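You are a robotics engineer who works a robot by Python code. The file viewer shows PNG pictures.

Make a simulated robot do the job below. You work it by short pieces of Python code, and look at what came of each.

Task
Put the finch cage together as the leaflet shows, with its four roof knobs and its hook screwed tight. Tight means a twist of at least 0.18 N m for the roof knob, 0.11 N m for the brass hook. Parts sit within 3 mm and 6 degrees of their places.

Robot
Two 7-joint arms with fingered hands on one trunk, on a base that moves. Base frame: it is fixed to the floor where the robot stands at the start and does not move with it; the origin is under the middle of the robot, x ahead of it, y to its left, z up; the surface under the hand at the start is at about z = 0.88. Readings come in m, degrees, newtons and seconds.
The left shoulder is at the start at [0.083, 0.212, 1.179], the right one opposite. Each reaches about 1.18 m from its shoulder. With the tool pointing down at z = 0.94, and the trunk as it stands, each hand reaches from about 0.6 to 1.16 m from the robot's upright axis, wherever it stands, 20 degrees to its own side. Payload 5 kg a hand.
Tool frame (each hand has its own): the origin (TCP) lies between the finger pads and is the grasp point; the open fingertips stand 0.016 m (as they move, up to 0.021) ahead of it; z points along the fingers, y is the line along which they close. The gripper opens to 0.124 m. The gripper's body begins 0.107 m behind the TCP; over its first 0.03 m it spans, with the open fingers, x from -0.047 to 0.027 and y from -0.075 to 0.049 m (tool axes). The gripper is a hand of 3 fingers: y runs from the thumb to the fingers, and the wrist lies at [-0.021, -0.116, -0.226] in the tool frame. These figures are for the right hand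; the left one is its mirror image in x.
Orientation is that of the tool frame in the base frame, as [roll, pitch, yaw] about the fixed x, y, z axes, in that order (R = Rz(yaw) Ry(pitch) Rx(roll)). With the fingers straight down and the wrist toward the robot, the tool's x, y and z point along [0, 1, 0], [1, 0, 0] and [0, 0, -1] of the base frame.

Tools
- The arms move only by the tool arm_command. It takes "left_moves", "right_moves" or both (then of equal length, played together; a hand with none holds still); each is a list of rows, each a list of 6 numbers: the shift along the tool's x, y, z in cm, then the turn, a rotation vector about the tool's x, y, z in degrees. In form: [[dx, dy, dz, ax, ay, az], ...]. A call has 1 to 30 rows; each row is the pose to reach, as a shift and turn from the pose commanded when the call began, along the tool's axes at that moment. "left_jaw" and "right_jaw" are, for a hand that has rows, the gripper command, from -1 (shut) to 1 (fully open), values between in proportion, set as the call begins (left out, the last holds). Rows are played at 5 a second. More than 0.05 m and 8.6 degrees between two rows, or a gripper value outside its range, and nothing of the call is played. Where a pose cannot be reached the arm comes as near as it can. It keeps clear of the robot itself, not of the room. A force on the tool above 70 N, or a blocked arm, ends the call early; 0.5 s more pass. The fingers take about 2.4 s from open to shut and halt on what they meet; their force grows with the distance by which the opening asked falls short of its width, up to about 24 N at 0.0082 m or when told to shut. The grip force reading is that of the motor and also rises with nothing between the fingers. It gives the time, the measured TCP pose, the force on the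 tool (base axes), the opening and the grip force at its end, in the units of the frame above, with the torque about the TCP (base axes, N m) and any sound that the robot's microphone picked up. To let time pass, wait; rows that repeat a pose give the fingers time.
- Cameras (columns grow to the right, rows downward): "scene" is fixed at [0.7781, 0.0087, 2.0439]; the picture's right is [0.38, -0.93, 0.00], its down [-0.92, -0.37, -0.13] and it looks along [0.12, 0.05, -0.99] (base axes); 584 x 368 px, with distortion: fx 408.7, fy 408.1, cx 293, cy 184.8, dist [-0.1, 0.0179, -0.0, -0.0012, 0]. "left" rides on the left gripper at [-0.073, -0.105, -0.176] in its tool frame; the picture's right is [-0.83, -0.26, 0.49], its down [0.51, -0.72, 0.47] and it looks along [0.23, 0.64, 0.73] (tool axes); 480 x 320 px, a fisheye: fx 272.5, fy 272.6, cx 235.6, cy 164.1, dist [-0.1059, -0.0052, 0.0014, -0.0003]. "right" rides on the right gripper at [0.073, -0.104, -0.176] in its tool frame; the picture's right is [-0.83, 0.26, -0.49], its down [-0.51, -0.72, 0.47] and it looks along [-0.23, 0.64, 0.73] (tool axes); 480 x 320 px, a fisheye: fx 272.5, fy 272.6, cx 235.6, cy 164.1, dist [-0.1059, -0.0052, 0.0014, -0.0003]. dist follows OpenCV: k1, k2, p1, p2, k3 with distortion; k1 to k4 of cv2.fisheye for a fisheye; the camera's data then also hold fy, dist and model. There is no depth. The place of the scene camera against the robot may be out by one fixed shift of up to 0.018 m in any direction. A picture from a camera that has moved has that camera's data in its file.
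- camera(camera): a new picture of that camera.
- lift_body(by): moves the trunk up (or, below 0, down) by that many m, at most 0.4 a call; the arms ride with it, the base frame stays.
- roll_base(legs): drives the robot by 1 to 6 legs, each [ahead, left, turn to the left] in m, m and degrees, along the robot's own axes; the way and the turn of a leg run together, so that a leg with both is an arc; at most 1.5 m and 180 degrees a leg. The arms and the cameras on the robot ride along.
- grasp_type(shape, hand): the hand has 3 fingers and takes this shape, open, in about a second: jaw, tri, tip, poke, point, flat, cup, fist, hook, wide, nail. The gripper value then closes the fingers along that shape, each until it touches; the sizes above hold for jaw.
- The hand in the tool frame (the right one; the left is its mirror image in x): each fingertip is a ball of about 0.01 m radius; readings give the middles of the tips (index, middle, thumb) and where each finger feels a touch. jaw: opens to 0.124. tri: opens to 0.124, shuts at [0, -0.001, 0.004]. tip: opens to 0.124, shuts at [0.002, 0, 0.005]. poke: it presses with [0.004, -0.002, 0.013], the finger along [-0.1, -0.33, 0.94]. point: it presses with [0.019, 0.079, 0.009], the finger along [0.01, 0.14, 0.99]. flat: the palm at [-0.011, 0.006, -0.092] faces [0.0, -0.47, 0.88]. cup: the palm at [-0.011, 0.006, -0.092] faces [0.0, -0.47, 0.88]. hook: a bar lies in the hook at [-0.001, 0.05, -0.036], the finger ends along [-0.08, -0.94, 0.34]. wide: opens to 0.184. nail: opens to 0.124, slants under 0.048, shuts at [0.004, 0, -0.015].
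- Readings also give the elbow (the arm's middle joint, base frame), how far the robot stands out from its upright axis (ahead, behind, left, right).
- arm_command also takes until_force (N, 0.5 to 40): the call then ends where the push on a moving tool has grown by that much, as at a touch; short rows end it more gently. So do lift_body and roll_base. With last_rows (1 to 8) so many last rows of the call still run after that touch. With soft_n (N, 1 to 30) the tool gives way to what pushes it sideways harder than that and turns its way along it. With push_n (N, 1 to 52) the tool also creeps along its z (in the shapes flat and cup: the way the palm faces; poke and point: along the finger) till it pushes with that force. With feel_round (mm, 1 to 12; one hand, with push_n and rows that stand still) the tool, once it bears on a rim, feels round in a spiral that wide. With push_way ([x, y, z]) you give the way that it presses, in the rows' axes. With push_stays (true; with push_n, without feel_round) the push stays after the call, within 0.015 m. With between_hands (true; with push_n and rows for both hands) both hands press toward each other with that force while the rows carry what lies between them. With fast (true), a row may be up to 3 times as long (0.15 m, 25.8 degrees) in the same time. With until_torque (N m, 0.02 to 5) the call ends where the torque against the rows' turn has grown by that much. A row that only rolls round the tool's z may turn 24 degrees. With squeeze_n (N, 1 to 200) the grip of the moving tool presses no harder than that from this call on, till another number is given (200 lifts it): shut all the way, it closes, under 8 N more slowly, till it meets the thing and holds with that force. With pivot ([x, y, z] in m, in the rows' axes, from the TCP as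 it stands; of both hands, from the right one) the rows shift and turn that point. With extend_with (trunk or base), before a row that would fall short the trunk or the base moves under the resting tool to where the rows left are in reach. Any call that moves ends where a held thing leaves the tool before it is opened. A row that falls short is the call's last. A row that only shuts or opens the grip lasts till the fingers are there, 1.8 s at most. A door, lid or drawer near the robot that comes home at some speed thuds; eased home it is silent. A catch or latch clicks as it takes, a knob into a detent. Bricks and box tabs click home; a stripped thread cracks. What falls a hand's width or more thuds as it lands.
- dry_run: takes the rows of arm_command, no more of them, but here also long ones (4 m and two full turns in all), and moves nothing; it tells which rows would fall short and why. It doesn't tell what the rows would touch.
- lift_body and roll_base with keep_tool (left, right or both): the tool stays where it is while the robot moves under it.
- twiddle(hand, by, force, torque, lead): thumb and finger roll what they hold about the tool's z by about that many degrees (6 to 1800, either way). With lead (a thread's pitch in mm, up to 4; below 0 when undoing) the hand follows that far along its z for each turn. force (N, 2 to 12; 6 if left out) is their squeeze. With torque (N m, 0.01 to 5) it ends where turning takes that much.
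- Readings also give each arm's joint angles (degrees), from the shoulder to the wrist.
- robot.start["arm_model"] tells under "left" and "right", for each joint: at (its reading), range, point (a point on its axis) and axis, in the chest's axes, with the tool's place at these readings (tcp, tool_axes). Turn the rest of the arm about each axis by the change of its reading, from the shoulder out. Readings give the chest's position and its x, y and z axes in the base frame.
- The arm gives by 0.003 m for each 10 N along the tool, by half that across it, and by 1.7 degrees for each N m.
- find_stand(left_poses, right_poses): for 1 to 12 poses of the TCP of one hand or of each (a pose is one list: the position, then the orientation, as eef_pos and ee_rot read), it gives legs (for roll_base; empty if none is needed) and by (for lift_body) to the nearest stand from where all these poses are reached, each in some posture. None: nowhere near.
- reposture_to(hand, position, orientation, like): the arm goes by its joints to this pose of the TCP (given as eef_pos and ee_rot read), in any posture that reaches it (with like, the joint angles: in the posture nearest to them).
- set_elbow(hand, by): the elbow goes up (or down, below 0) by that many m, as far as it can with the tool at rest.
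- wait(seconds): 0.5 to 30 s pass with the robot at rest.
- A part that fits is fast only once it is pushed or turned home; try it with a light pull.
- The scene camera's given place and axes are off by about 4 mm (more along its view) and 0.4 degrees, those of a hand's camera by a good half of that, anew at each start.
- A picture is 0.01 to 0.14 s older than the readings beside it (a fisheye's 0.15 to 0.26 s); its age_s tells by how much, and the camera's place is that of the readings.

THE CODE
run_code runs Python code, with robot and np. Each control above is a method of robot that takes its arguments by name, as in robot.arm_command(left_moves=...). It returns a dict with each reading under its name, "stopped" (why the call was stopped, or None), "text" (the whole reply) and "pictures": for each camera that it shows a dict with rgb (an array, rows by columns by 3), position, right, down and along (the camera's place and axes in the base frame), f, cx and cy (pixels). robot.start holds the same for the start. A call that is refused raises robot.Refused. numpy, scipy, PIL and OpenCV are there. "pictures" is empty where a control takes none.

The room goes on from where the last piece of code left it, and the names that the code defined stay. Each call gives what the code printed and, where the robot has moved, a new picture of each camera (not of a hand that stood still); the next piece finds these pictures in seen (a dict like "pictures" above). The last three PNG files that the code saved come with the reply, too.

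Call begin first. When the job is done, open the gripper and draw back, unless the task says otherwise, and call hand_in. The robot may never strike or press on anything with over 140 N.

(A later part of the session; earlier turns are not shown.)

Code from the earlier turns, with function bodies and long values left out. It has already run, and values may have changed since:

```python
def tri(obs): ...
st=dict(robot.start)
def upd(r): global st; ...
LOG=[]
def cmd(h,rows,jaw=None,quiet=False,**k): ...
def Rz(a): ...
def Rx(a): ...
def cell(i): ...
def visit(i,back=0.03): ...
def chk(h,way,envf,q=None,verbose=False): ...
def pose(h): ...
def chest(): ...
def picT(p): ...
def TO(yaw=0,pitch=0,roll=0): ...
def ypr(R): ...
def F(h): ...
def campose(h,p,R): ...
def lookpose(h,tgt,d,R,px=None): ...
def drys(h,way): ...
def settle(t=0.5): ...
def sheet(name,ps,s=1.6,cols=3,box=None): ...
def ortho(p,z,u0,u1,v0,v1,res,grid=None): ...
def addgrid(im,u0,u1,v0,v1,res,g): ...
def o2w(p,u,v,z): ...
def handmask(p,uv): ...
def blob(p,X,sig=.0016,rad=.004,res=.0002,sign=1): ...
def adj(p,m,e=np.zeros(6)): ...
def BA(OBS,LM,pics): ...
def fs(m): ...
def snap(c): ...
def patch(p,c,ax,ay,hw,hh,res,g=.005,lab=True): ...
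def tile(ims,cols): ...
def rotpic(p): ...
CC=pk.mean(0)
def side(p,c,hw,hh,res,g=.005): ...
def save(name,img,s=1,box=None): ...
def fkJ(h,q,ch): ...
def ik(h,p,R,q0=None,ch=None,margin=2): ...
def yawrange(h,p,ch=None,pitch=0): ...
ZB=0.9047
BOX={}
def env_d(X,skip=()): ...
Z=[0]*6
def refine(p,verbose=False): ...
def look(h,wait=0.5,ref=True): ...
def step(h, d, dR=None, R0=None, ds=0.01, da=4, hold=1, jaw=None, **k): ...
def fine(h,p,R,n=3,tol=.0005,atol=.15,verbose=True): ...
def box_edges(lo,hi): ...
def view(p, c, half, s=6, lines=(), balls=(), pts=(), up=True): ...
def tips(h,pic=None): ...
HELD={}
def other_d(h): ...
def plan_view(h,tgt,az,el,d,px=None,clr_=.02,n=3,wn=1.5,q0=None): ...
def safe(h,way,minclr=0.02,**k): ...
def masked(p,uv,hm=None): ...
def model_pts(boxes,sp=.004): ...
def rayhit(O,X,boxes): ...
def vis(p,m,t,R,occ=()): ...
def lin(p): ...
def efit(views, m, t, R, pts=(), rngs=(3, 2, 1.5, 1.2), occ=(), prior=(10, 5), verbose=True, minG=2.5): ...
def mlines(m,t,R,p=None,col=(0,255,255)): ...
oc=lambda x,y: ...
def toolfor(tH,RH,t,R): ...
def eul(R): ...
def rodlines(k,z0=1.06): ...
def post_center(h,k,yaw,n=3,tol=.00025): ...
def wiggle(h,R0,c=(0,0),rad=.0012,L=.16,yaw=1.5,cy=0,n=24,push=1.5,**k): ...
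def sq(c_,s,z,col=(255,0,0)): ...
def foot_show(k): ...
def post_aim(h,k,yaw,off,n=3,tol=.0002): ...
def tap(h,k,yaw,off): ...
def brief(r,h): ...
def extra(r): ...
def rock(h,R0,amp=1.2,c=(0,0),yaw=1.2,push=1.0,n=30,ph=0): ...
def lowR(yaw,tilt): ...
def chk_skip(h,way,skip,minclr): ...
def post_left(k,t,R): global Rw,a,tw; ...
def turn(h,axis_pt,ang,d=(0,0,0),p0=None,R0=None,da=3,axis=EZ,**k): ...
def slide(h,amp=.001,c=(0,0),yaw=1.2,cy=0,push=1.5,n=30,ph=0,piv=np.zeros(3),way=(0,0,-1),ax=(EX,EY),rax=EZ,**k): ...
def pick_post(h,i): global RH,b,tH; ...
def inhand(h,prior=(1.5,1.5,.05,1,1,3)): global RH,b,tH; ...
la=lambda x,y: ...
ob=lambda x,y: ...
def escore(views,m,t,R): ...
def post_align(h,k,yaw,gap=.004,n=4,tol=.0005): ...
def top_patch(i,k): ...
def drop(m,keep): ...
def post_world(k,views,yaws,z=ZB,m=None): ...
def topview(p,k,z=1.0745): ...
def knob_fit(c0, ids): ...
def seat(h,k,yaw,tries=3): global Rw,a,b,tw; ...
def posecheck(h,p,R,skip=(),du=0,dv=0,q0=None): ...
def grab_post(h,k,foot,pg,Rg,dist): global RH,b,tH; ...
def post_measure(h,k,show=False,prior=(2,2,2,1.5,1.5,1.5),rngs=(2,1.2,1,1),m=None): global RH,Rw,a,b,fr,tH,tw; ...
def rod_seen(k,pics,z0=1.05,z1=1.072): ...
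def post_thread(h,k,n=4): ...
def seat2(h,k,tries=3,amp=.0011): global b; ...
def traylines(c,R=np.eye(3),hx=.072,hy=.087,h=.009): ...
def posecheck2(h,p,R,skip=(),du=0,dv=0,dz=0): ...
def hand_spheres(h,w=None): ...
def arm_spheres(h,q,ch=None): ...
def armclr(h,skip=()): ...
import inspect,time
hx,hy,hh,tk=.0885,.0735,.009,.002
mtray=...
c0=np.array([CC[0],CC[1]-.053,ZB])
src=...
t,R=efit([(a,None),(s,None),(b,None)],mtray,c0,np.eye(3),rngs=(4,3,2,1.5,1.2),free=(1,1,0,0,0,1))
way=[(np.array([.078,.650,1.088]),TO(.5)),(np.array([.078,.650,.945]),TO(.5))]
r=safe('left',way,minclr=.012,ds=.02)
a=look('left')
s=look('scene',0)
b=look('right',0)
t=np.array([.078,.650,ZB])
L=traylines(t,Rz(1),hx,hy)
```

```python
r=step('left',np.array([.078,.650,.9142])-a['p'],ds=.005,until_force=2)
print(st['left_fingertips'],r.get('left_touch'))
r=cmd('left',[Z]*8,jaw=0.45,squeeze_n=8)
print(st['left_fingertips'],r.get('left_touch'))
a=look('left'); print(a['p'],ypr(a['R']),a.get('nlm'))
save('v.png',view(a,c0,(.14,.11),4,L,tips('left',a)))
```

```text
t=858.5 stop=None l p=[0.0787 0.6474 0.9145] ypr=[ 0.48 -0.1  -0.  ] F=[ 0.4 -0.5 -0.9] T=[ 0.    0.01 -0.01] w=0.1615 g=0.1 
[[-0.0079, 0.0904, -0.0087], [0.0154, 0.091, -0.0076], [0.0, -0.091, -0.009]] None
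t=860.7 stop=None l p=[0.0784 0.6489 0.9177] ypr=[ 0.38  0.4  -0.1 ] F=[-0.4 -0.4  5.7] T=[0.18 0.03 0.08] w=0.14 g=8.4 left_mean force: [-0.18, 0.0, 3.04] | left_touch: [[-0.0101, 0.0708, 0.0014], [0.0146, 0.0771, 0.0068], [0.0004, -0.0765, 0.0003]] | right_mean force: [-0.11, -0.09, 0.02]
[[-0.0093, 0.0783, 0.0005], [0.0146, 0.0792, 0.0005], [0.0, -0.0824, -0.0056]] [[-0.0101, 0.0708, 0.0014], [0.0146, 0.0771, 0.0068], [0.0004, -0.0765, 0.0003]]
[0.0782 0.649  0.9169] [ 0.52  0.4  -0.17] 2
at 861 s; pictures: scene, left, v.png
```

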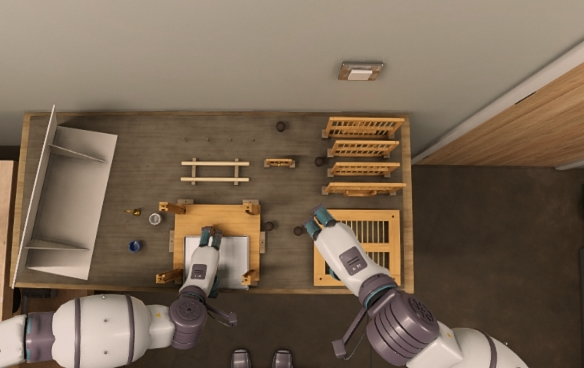

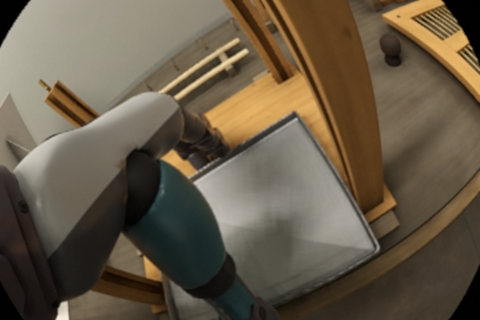

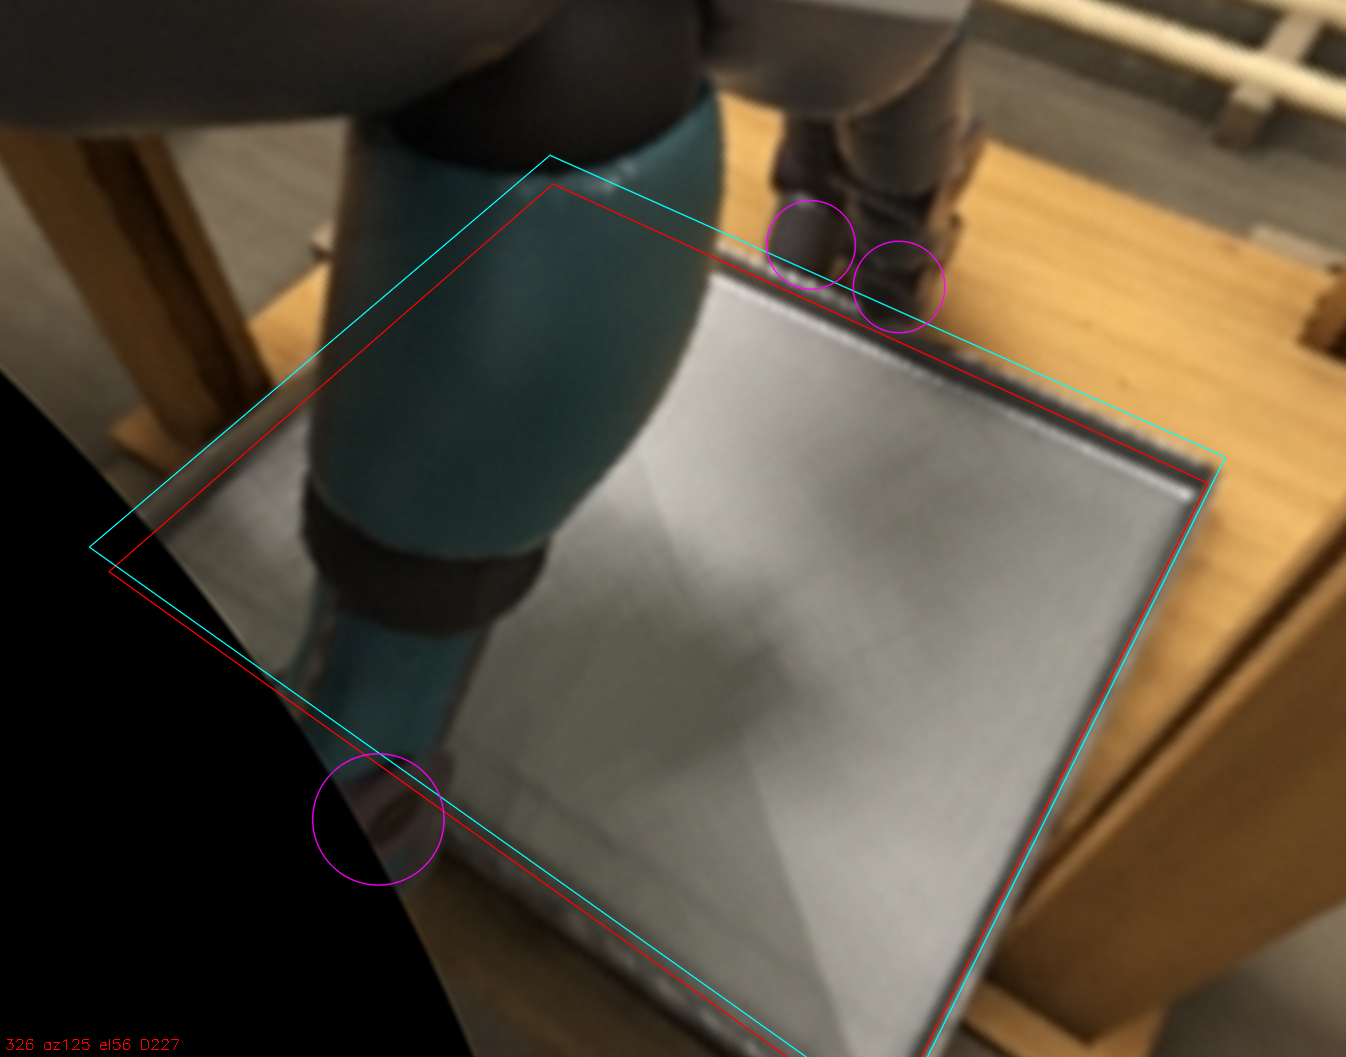

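```python
r=step('left',[0,0,.0018],hold=2)
r=step('left',[0.0,.054,0],ds=.004,until_force=2.5)
print(st['left_fingertips'],r.get('left_touch'))
a=look('left'); print(a['p'],ypr(a['R']),a.get('nlm')); s=look('scene',0); b=look('right',0)
c0=np.array(CC); L=traylines(c0,np.eye(3),hx,hy)
save('v.png',tile([view(a,c0,(.14,.11),3,L,tips('left',a)),view(s,c0,(.14,.13),8,L),view(b,c0,(.14,.11),6,L,tips('left',a))],2))
```

```text
t=861.9 stop=None l p=[0.0785 0.6493 0.9188] ypr=[ 0.58  0.2  -0.  ] F=[-0.4  0.3  4.3] T=[ 0.1  -0.01  0.02] w=0.1394 g=4.8 left_mean force: [1.24, 0.32, 3.85] | left_touch: [[-0.009, 0.0693, 0.0023], [0.0153, 0.0705, 0.0023], [0.0001, -0.0766, 0.0004]] | right_mean force: [0.16, 0.05, -0.23]
t=862.8 stop=TOUCH row 2  l p=[0.0791 0.6488 0.9187] ypr=[ 0.38 -0.    0.  ] F=[-0.4  1.1  4.1] T=[-0.13 -0.   -0.01] w=0.1395 g=4.6 left_touch: [[-0.009, 0.0691, 0.0014], [0.0155, 0.0677, 0.002], [0.0002, -0.0776, 0.0025]]
[[-0.0094, 0.0755, 0.0025], [0.0153, 0.0773, 0.0025], [0.0, -0.0824, -0.0056]] [[-0.009, 0.0691, 0.0014], [0.0155, 0.0677, 0.002], [0.0002, -0.0776, 0.0025]]
[0.0788 0.6496 0.9184] [ 0.48 -0.13 -0.09] 2
at 863 s; pictures: scene, v.png
```

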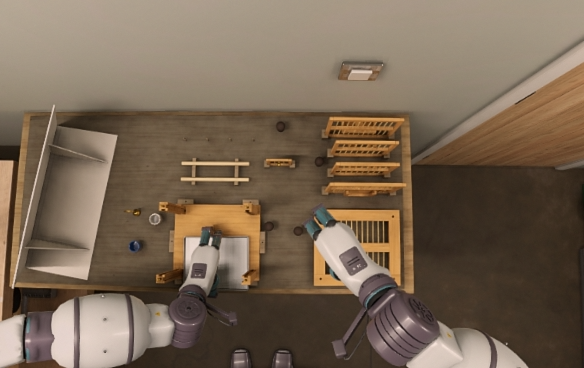

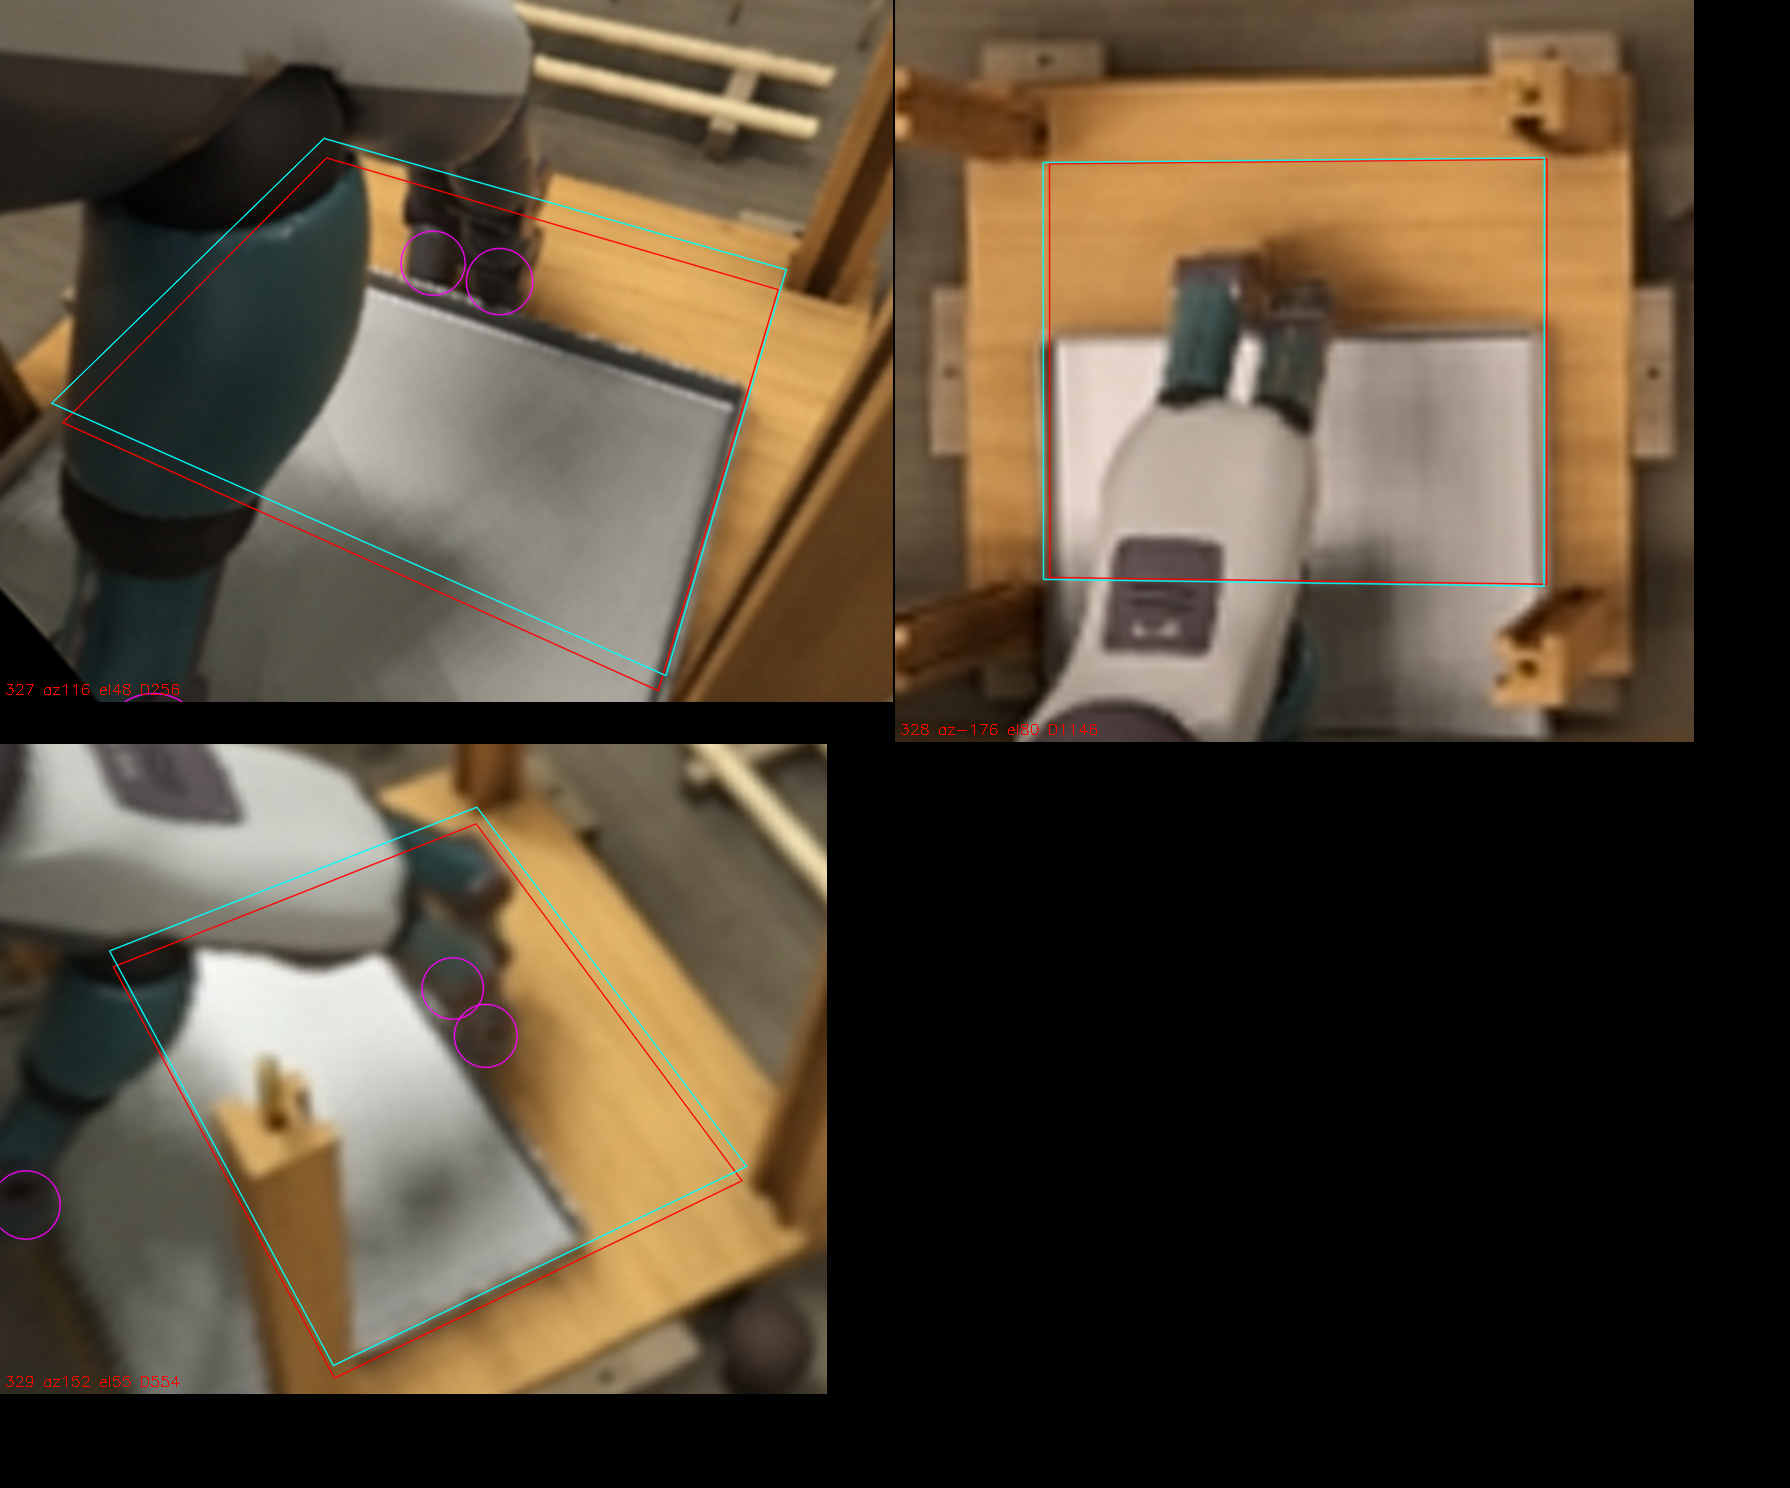

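```python
r=cmd('left',[Z]*5,jaw=.68)
print(st['left_fingertips'])
a=look('left')
r=step('left',np.array([.0785,.646,.9128])-a['p'],TO(0,1.2)@a['R'].T,a['R'],ds=.002,until_force=2)
print(st['left_fingertips'],r.get('left_touch'))
r=step('left',[0.0,.054,0],ds=.004,until_force=2.5)
print(st['left_fingertips'],r.get('left_touch'))
a=look('left'); print(a['p'],ypr(a['R']),a.get('nlm')); s=look('scene',0); b=look('right',0)
save('v.png',tile([view(a,c0,(.14,.11),3,L,tips('left',a)),view(s,c0,(.14,.13),8,L),view(b,c0,(.14,.11),6,L,tips('left',a))],2))
```

```text
t=866.8 stop=None l p=[0.0776 0.6491 0.9197] ypr=[ 0.28 -0.4  -0.1 ] F=[-0.2  0.6  0.5] T=[-0.02 -0.02  0.02] w=0.1545 g=0.0 left_mean force: [0.48, 0.15, 1.7] | right_mean force: [-0.02, -0.22, 0.05]
[[-0.0088, 0.0868, -0.0059], [0.0158, 0.0868, -0.0051], [0.0, -0.0881, -0.0062]]
t=868.4 stop=None l p=[0.0768 0.6443 0.9113] ypr=[-0.02  1.2   0.  ] F=[ 0.  -0.5  0.5] T=[-0.05  0.01  0.02] w=0.1544 g=0.1 left_touch: [-, -, [-0.0004, -0.0897, 0.0029]]
[[-0.0088, 0.0868, -0.0059], [0.0158, 0.0868, -0.0051], [0.0, -0.0881, -0.0062]] [None, None, [-0.0004, -0.0897, 0.0029]]
t=870.8 stop=TOUCH row 9  l p=[0.0772 0.673  0.9129] ypr=[-0.02  1.1   0.  ] F=[0.3 0.6 2. ] T=[-0.22  0.02  0.01] w=0.1544 g=0.0 left_touch: [-, -, [0.0001, -0.0871, 0.0024]]
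[[-0.0088, 0.0868, -0.0059], [0.0158, 0.0868, -0.0051], [0.0, -0.0881, -0.0062]] [None, None, [0.0001, -0.0871, 0.0024]]
[0.0771 0.6728 0.9124] [0.01 1.09 0.01] 1
at 871 s; pictures: scene, left, v.png
```

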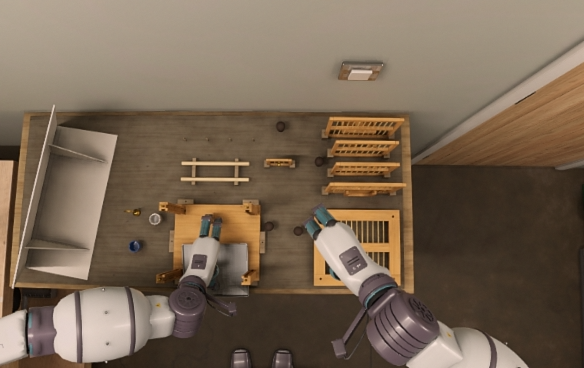

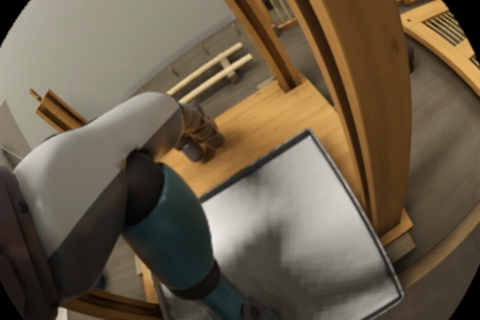

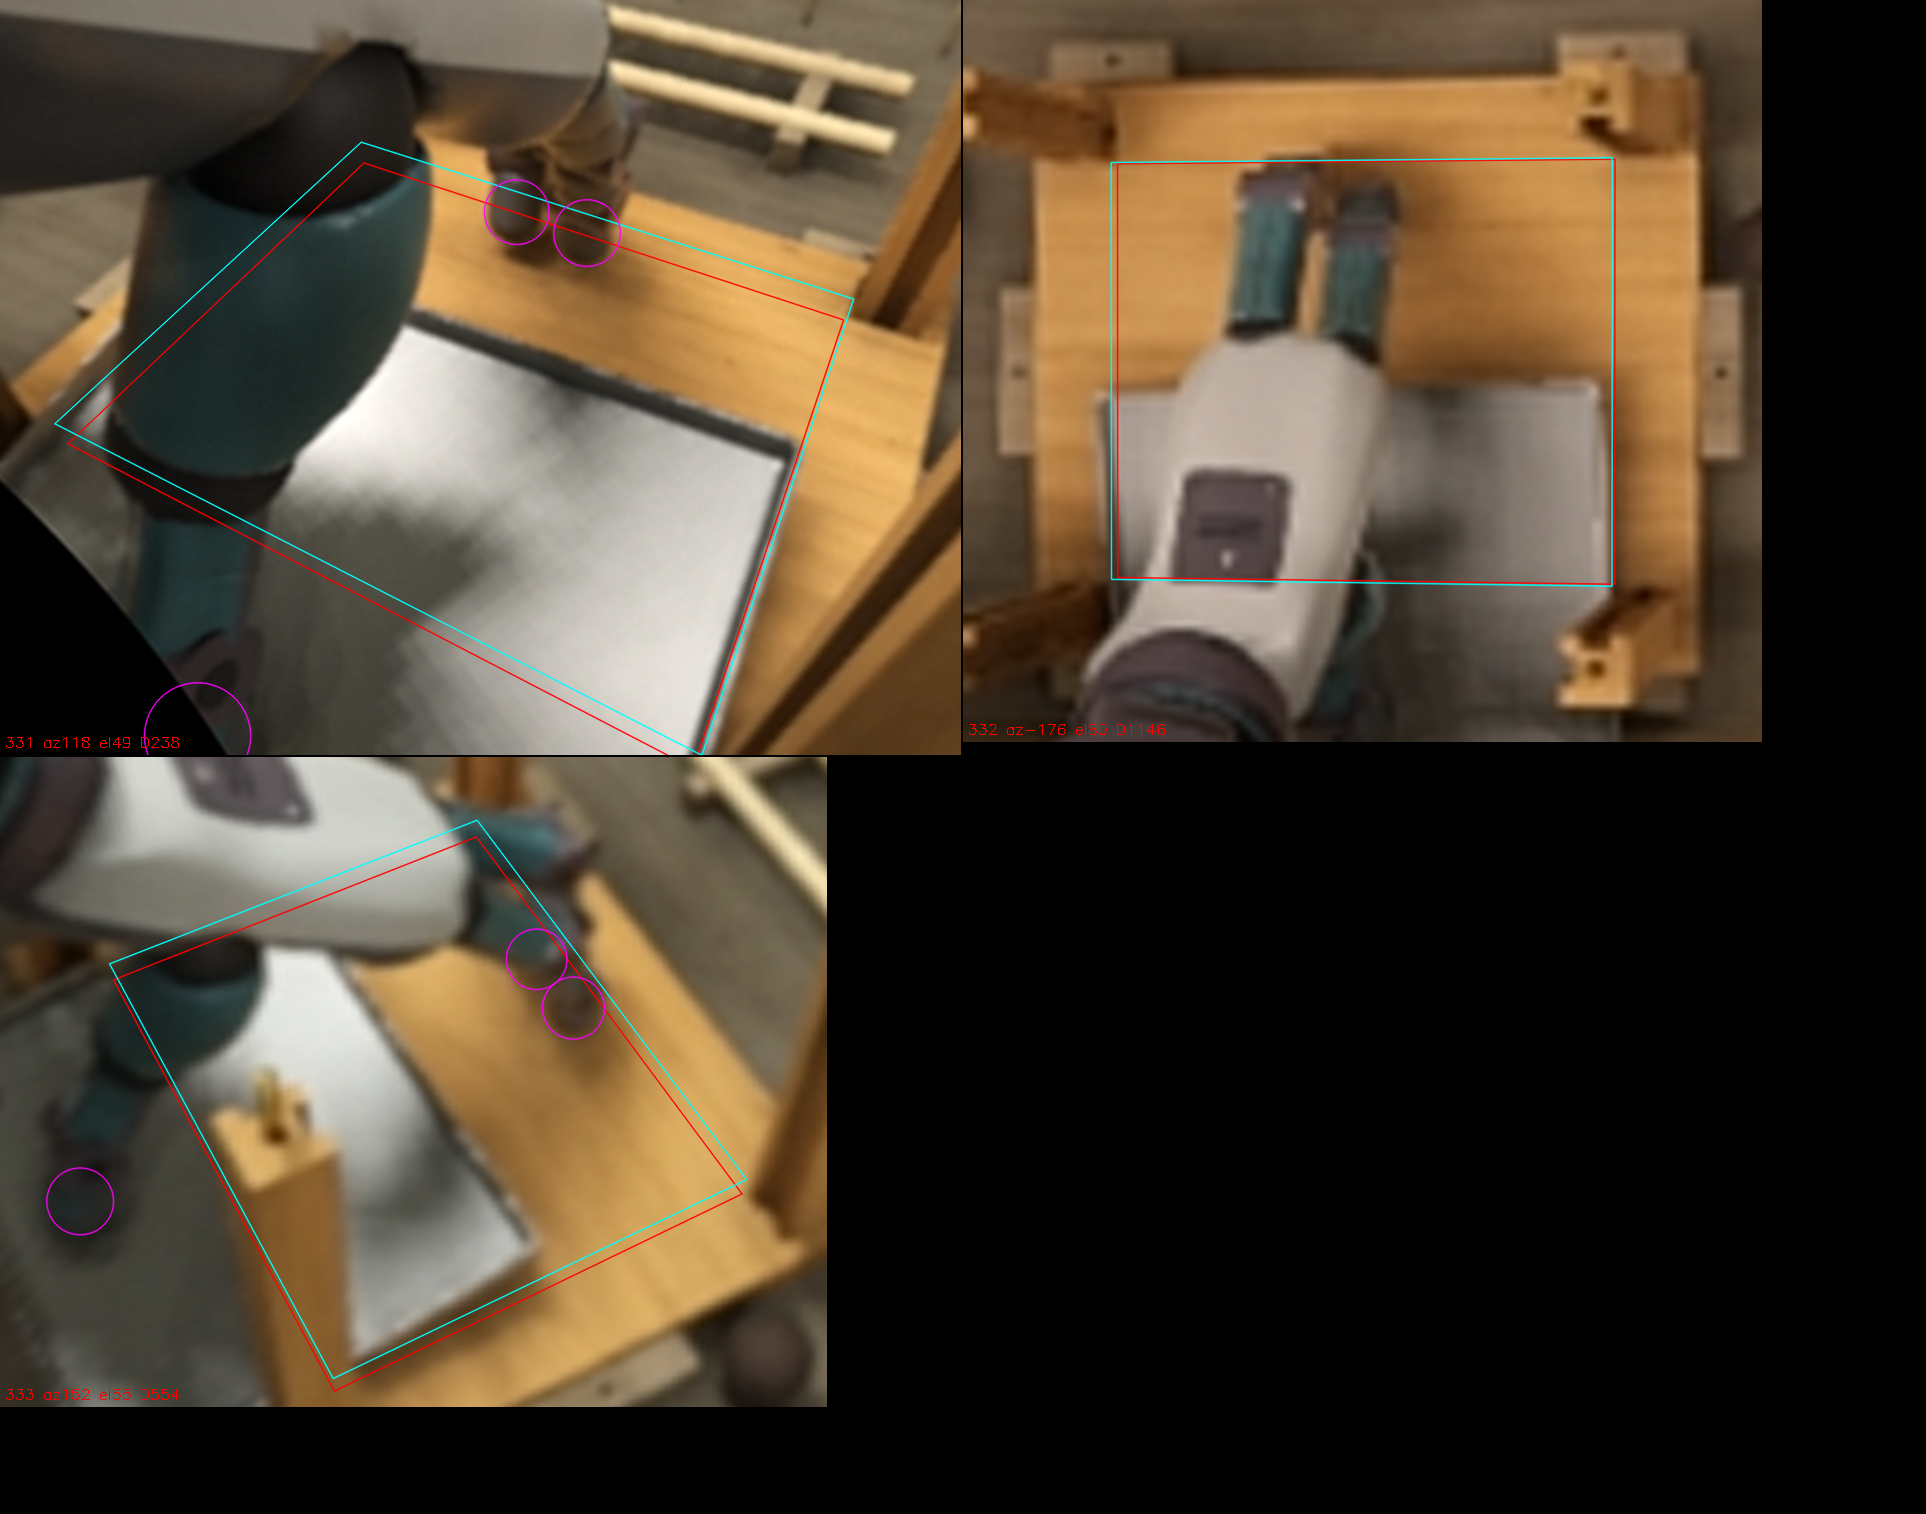

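```python
print(LOG[-3][:700]); print(LOG[-2][:700])
c1=np.array([CC[0],.62,.91])
save('v.png',tile([view(a,c1,(.14,.11),2.7,[],tips('left',a)),view(s,c1,(.14,.13),8),view(b,c1,(.14,.11),6,[],tips('left',a))],2))
save('a.png',a['rgb'],3); save('b.png',b['rgb'],3)
```

```text
time: 866.8
left_eef_pos: [0.6332, 0.1626, 0.9197]
left_ee_rot: [-179.6, 0.1, 111.5]
left_wrist_force: [0.5, 0.4, 0.5]
left_mean force: [0.48, 0.15, 1.7]
left_ft_torque: [-0.02, 0.01, 0.02]
left_gripper_width: 0.1545
left_grip_force: 0.0
left_shape: wide
left_fingertips: [[-0.0088, 0.0868, -0.0059], [0.0158, 0.0868, -0.0051], [0.0, -0.0881, -0.0062]]
left_joint angles: [106.4, 36.1, -124.8, 121.3, 34.5, -66.0, 107.2]
left_elbow: [0.3381, 0.4772, 1.3696]
right_eef_pos: [0.7975, -0.0648, 1.2212]
right_ee_rot: [165.2, 0.3, 141.1]
right_wrist_force: [0.3, -0.6, -0.2]
right_mean force: [-0.02, -0.22, 0.05]
right_ft_torque: [-0.03, -0.02, 0.0]
right_gripper_width: 0.0416
right_grip_force: 0.1
righ
time: 868.4
left_eef_pos: [0.6284, 0.1616, 0.9113]
left_ee_rot: [178.8, 0.0, 111.2]
left_wrist_force: [-0.5, -0.2, 0.5]
left_ft_torque: [-0.01, 0.05, 0.02]
left_gripper_width: 0.1544
left_grip_force: 0.1
left_shape: wide
left_fingertips: [[-0.0088, 0.0868, -0.0059], [0.0158, 0.0868, -0.0051], [0.0, -0.0881, -0.0062]]
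left_touch: [-, -, [-0.0004, -0.0897, 0.0029]]
left_joint angles: [105.0, 36.4, -125.2, 122.0, 30.6, -67.0, 108.6]
left_elbow: [0.3314, 0.4796, 1.3571]
right_eef_pos: [0.7975, -0.0648, 1.221]
right_ee_rot: [165.2, 0.2, 141.1]
right_wrist_force: [-0.2, 0.3, -1.7]
right_ft_torque: [0.01, -0.01, 0.02]
right_gripper_width: 0.0416
right_grip_force: 0.1
right_shape: tri
right_fingerti
at 871 s; pictures: v.png, a.png, b.png
```

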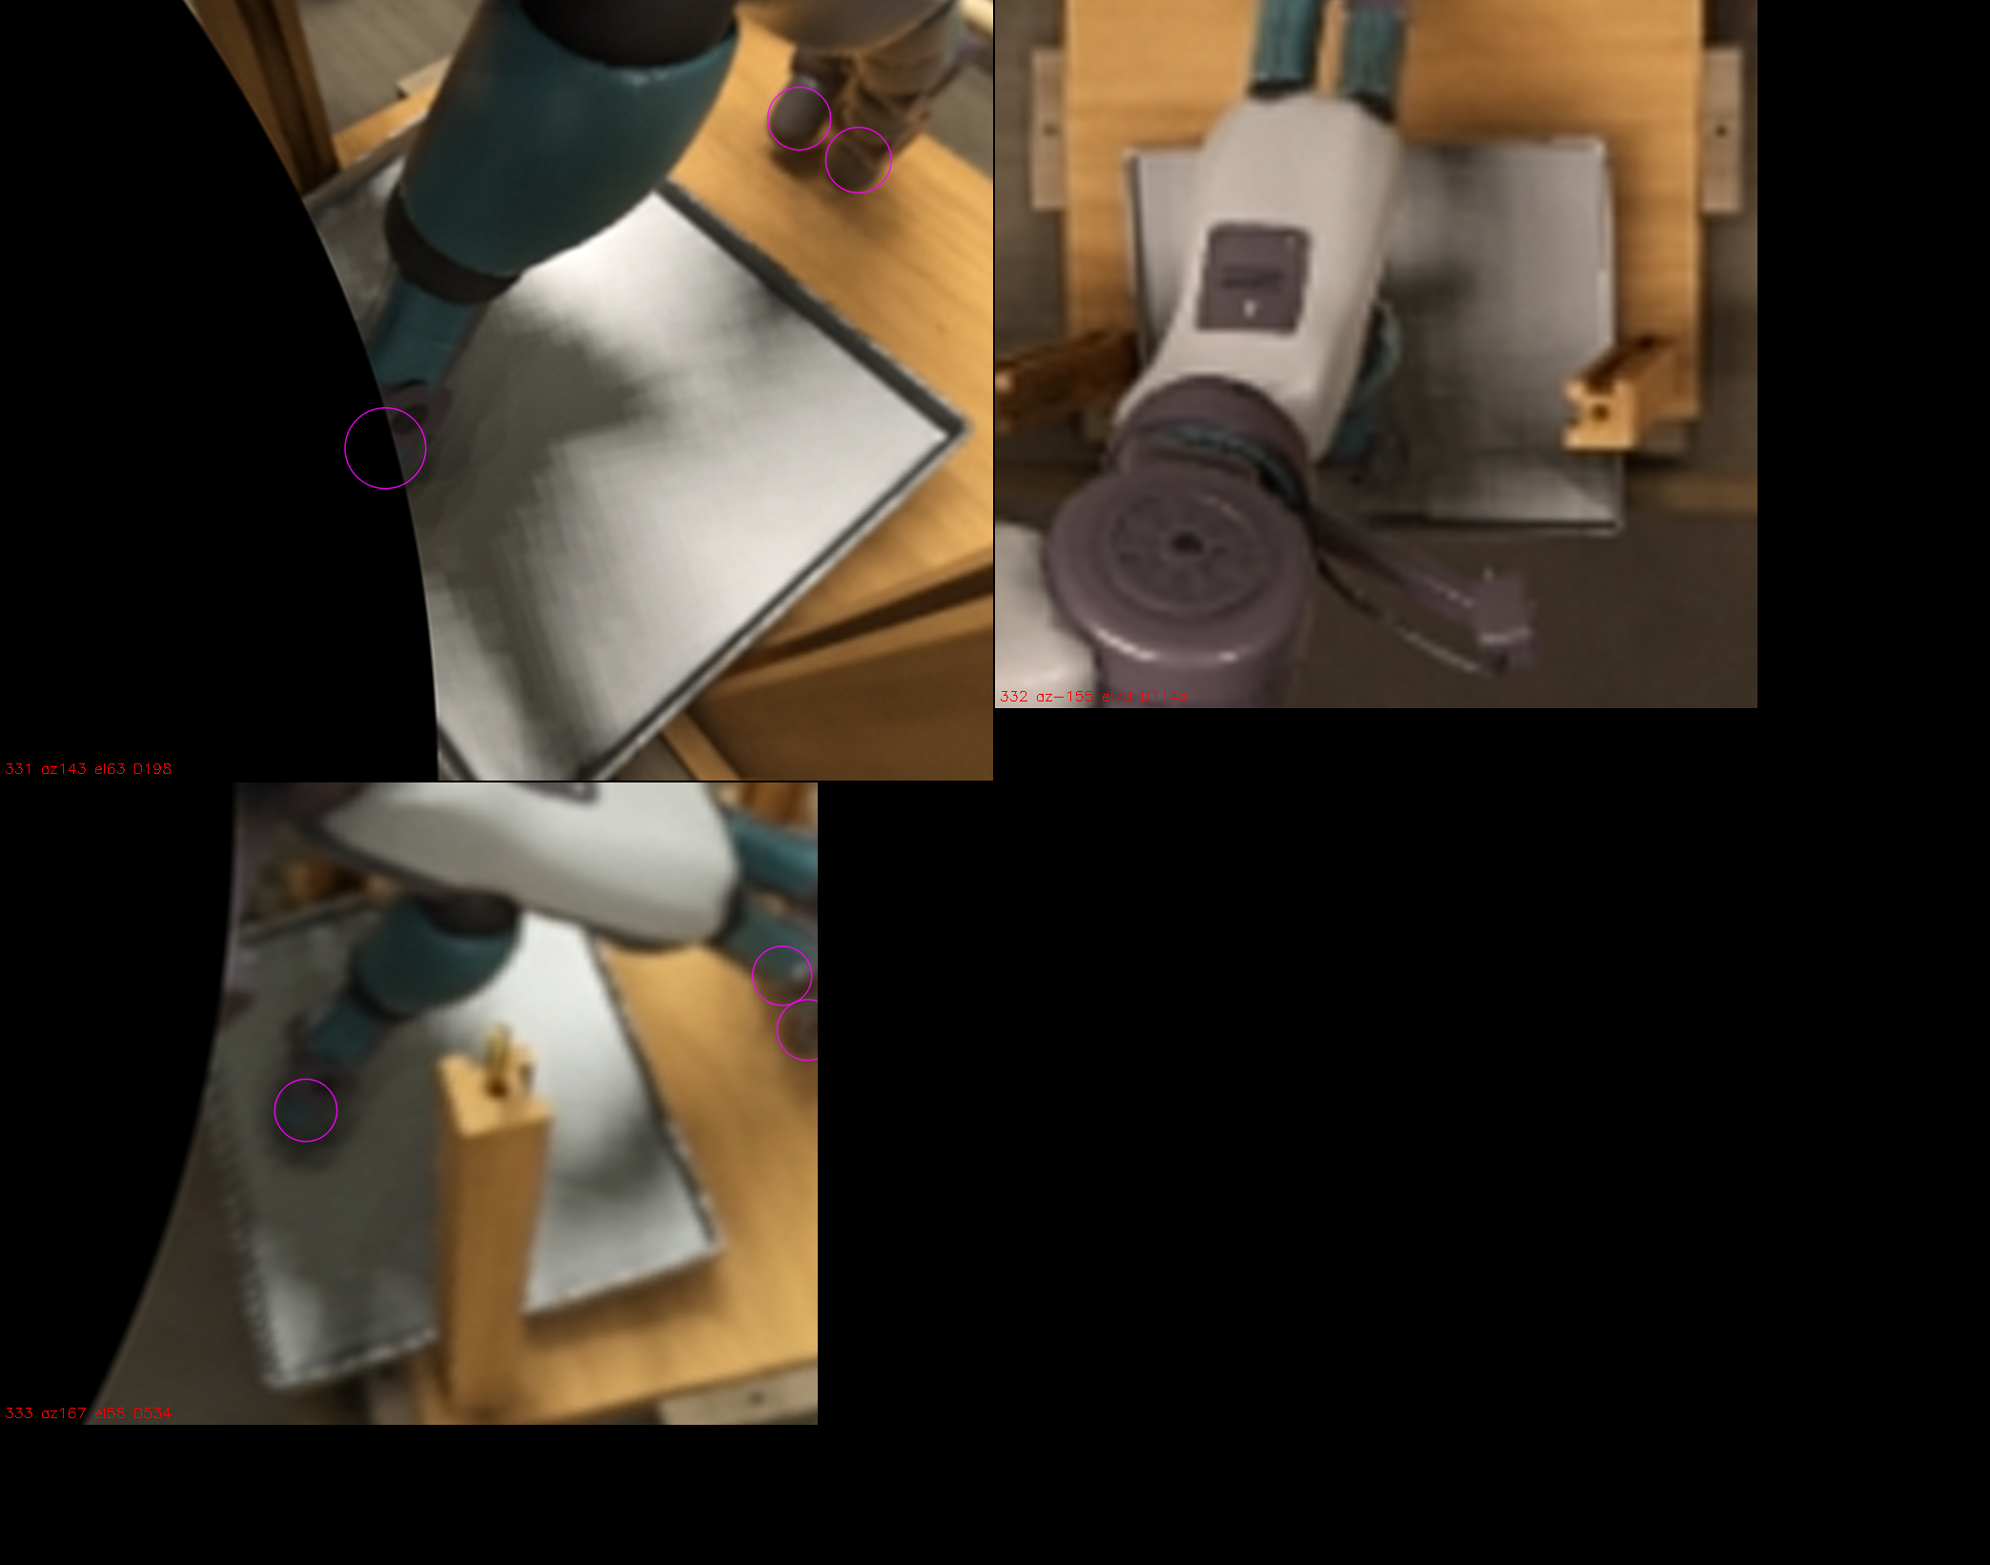

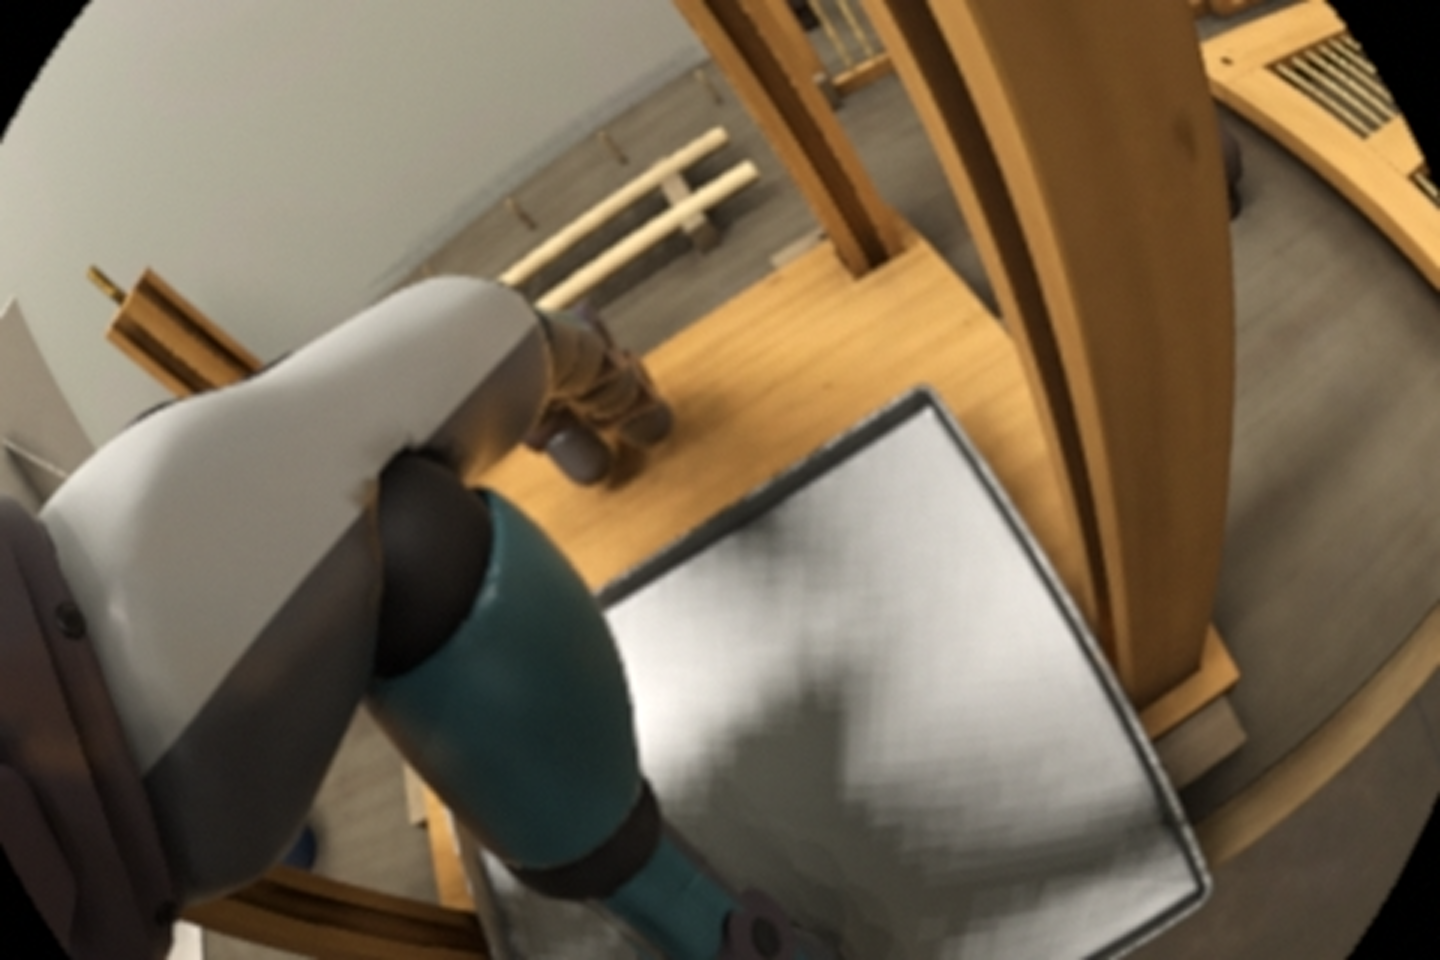

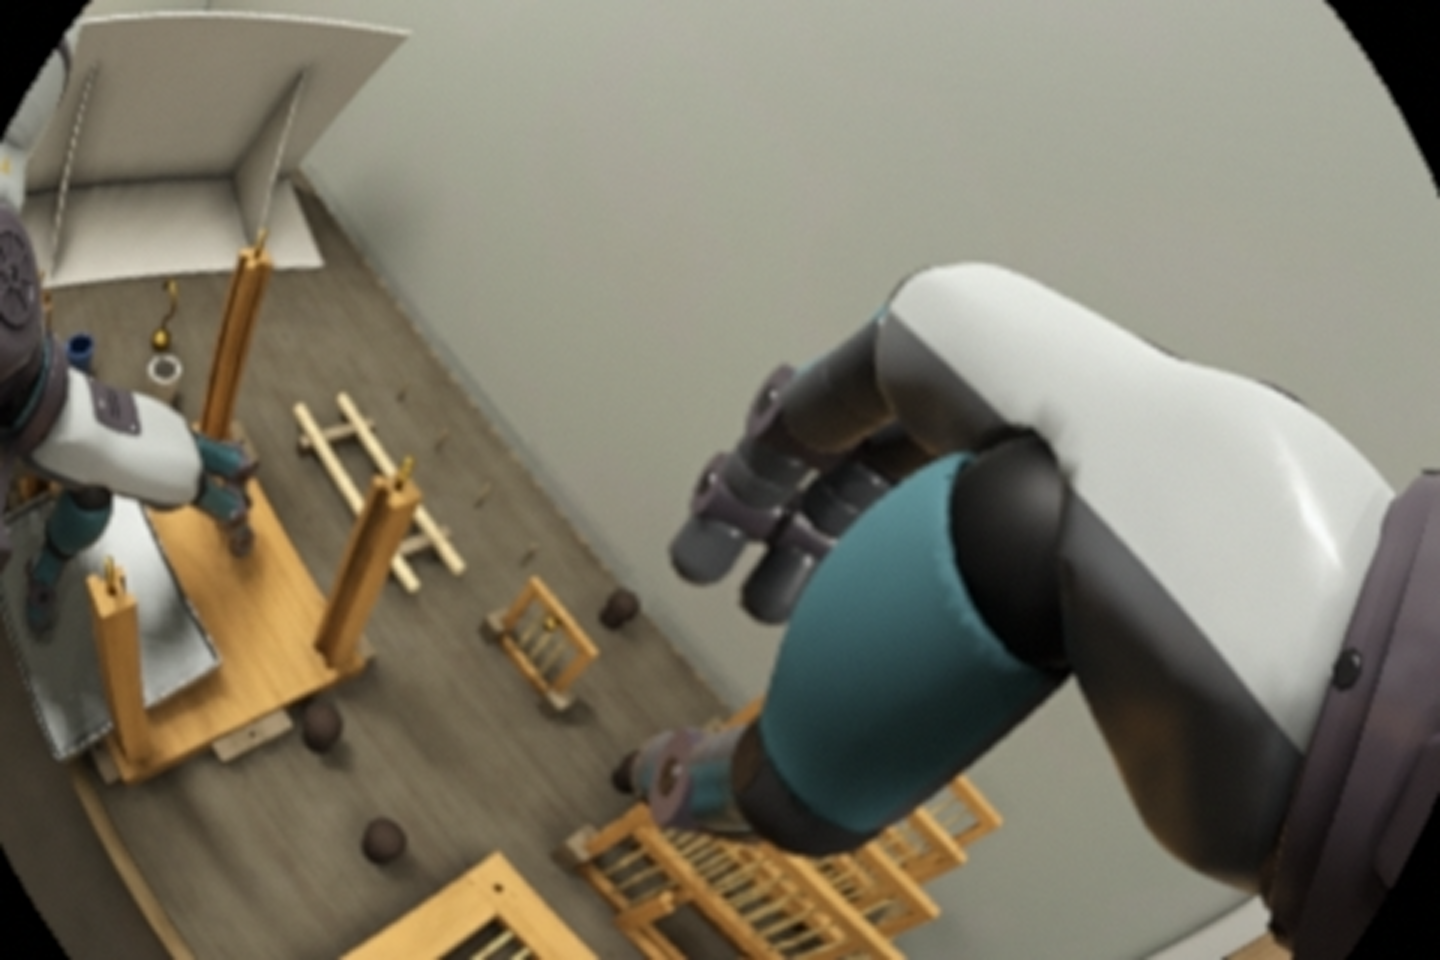

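```python
FRc=tri([(a,(307.8,127.8)),(b,(72.8,220.2))]); NRc=tri([(a,(403.8,295.5)),(b,(19.5,251.8))]); print(FRc,NRc)
X1,X2=[x[0] if isinstance(x,tuple) else x for x in (FRc,NRc)]
tilt=np.degrees(np.arctan2(X1[2]-X2[2],X1[1]-X2[1])); print(tilt,np.linalg.norm(X1-X2))
R=Rx(tilt); t=(X1+X2)/2-R@[hx,0,.009]; print(t)
L=traylines(t,R,hx,hy)
save('v.png',tile([view(a,c1,(.14,.11),2.7,L,tips('left',a)),view(s,c1,(.14,.13),8,L),view(b,c1,(.14,.11),6,L,tips('left',a))],2))
print(BOX['base'])
```

```text
(array([0.1641, 0.6984, 0.9315]), [[0.5, 0.2], [0.0, -0.2]]) (array([0.169 , 0.5578, 0.9125]), [[-0.3, -1.1], [-0.3, 0.1]])
7.681288205212129 0.14191159739452194
[0.0781 0.6293 0.9131]
(array([-0.0567,  0.5823,  0.8847]), array([0.2133, 0.8223, 0.9047]))
at 871 s; pictures: v.png
```

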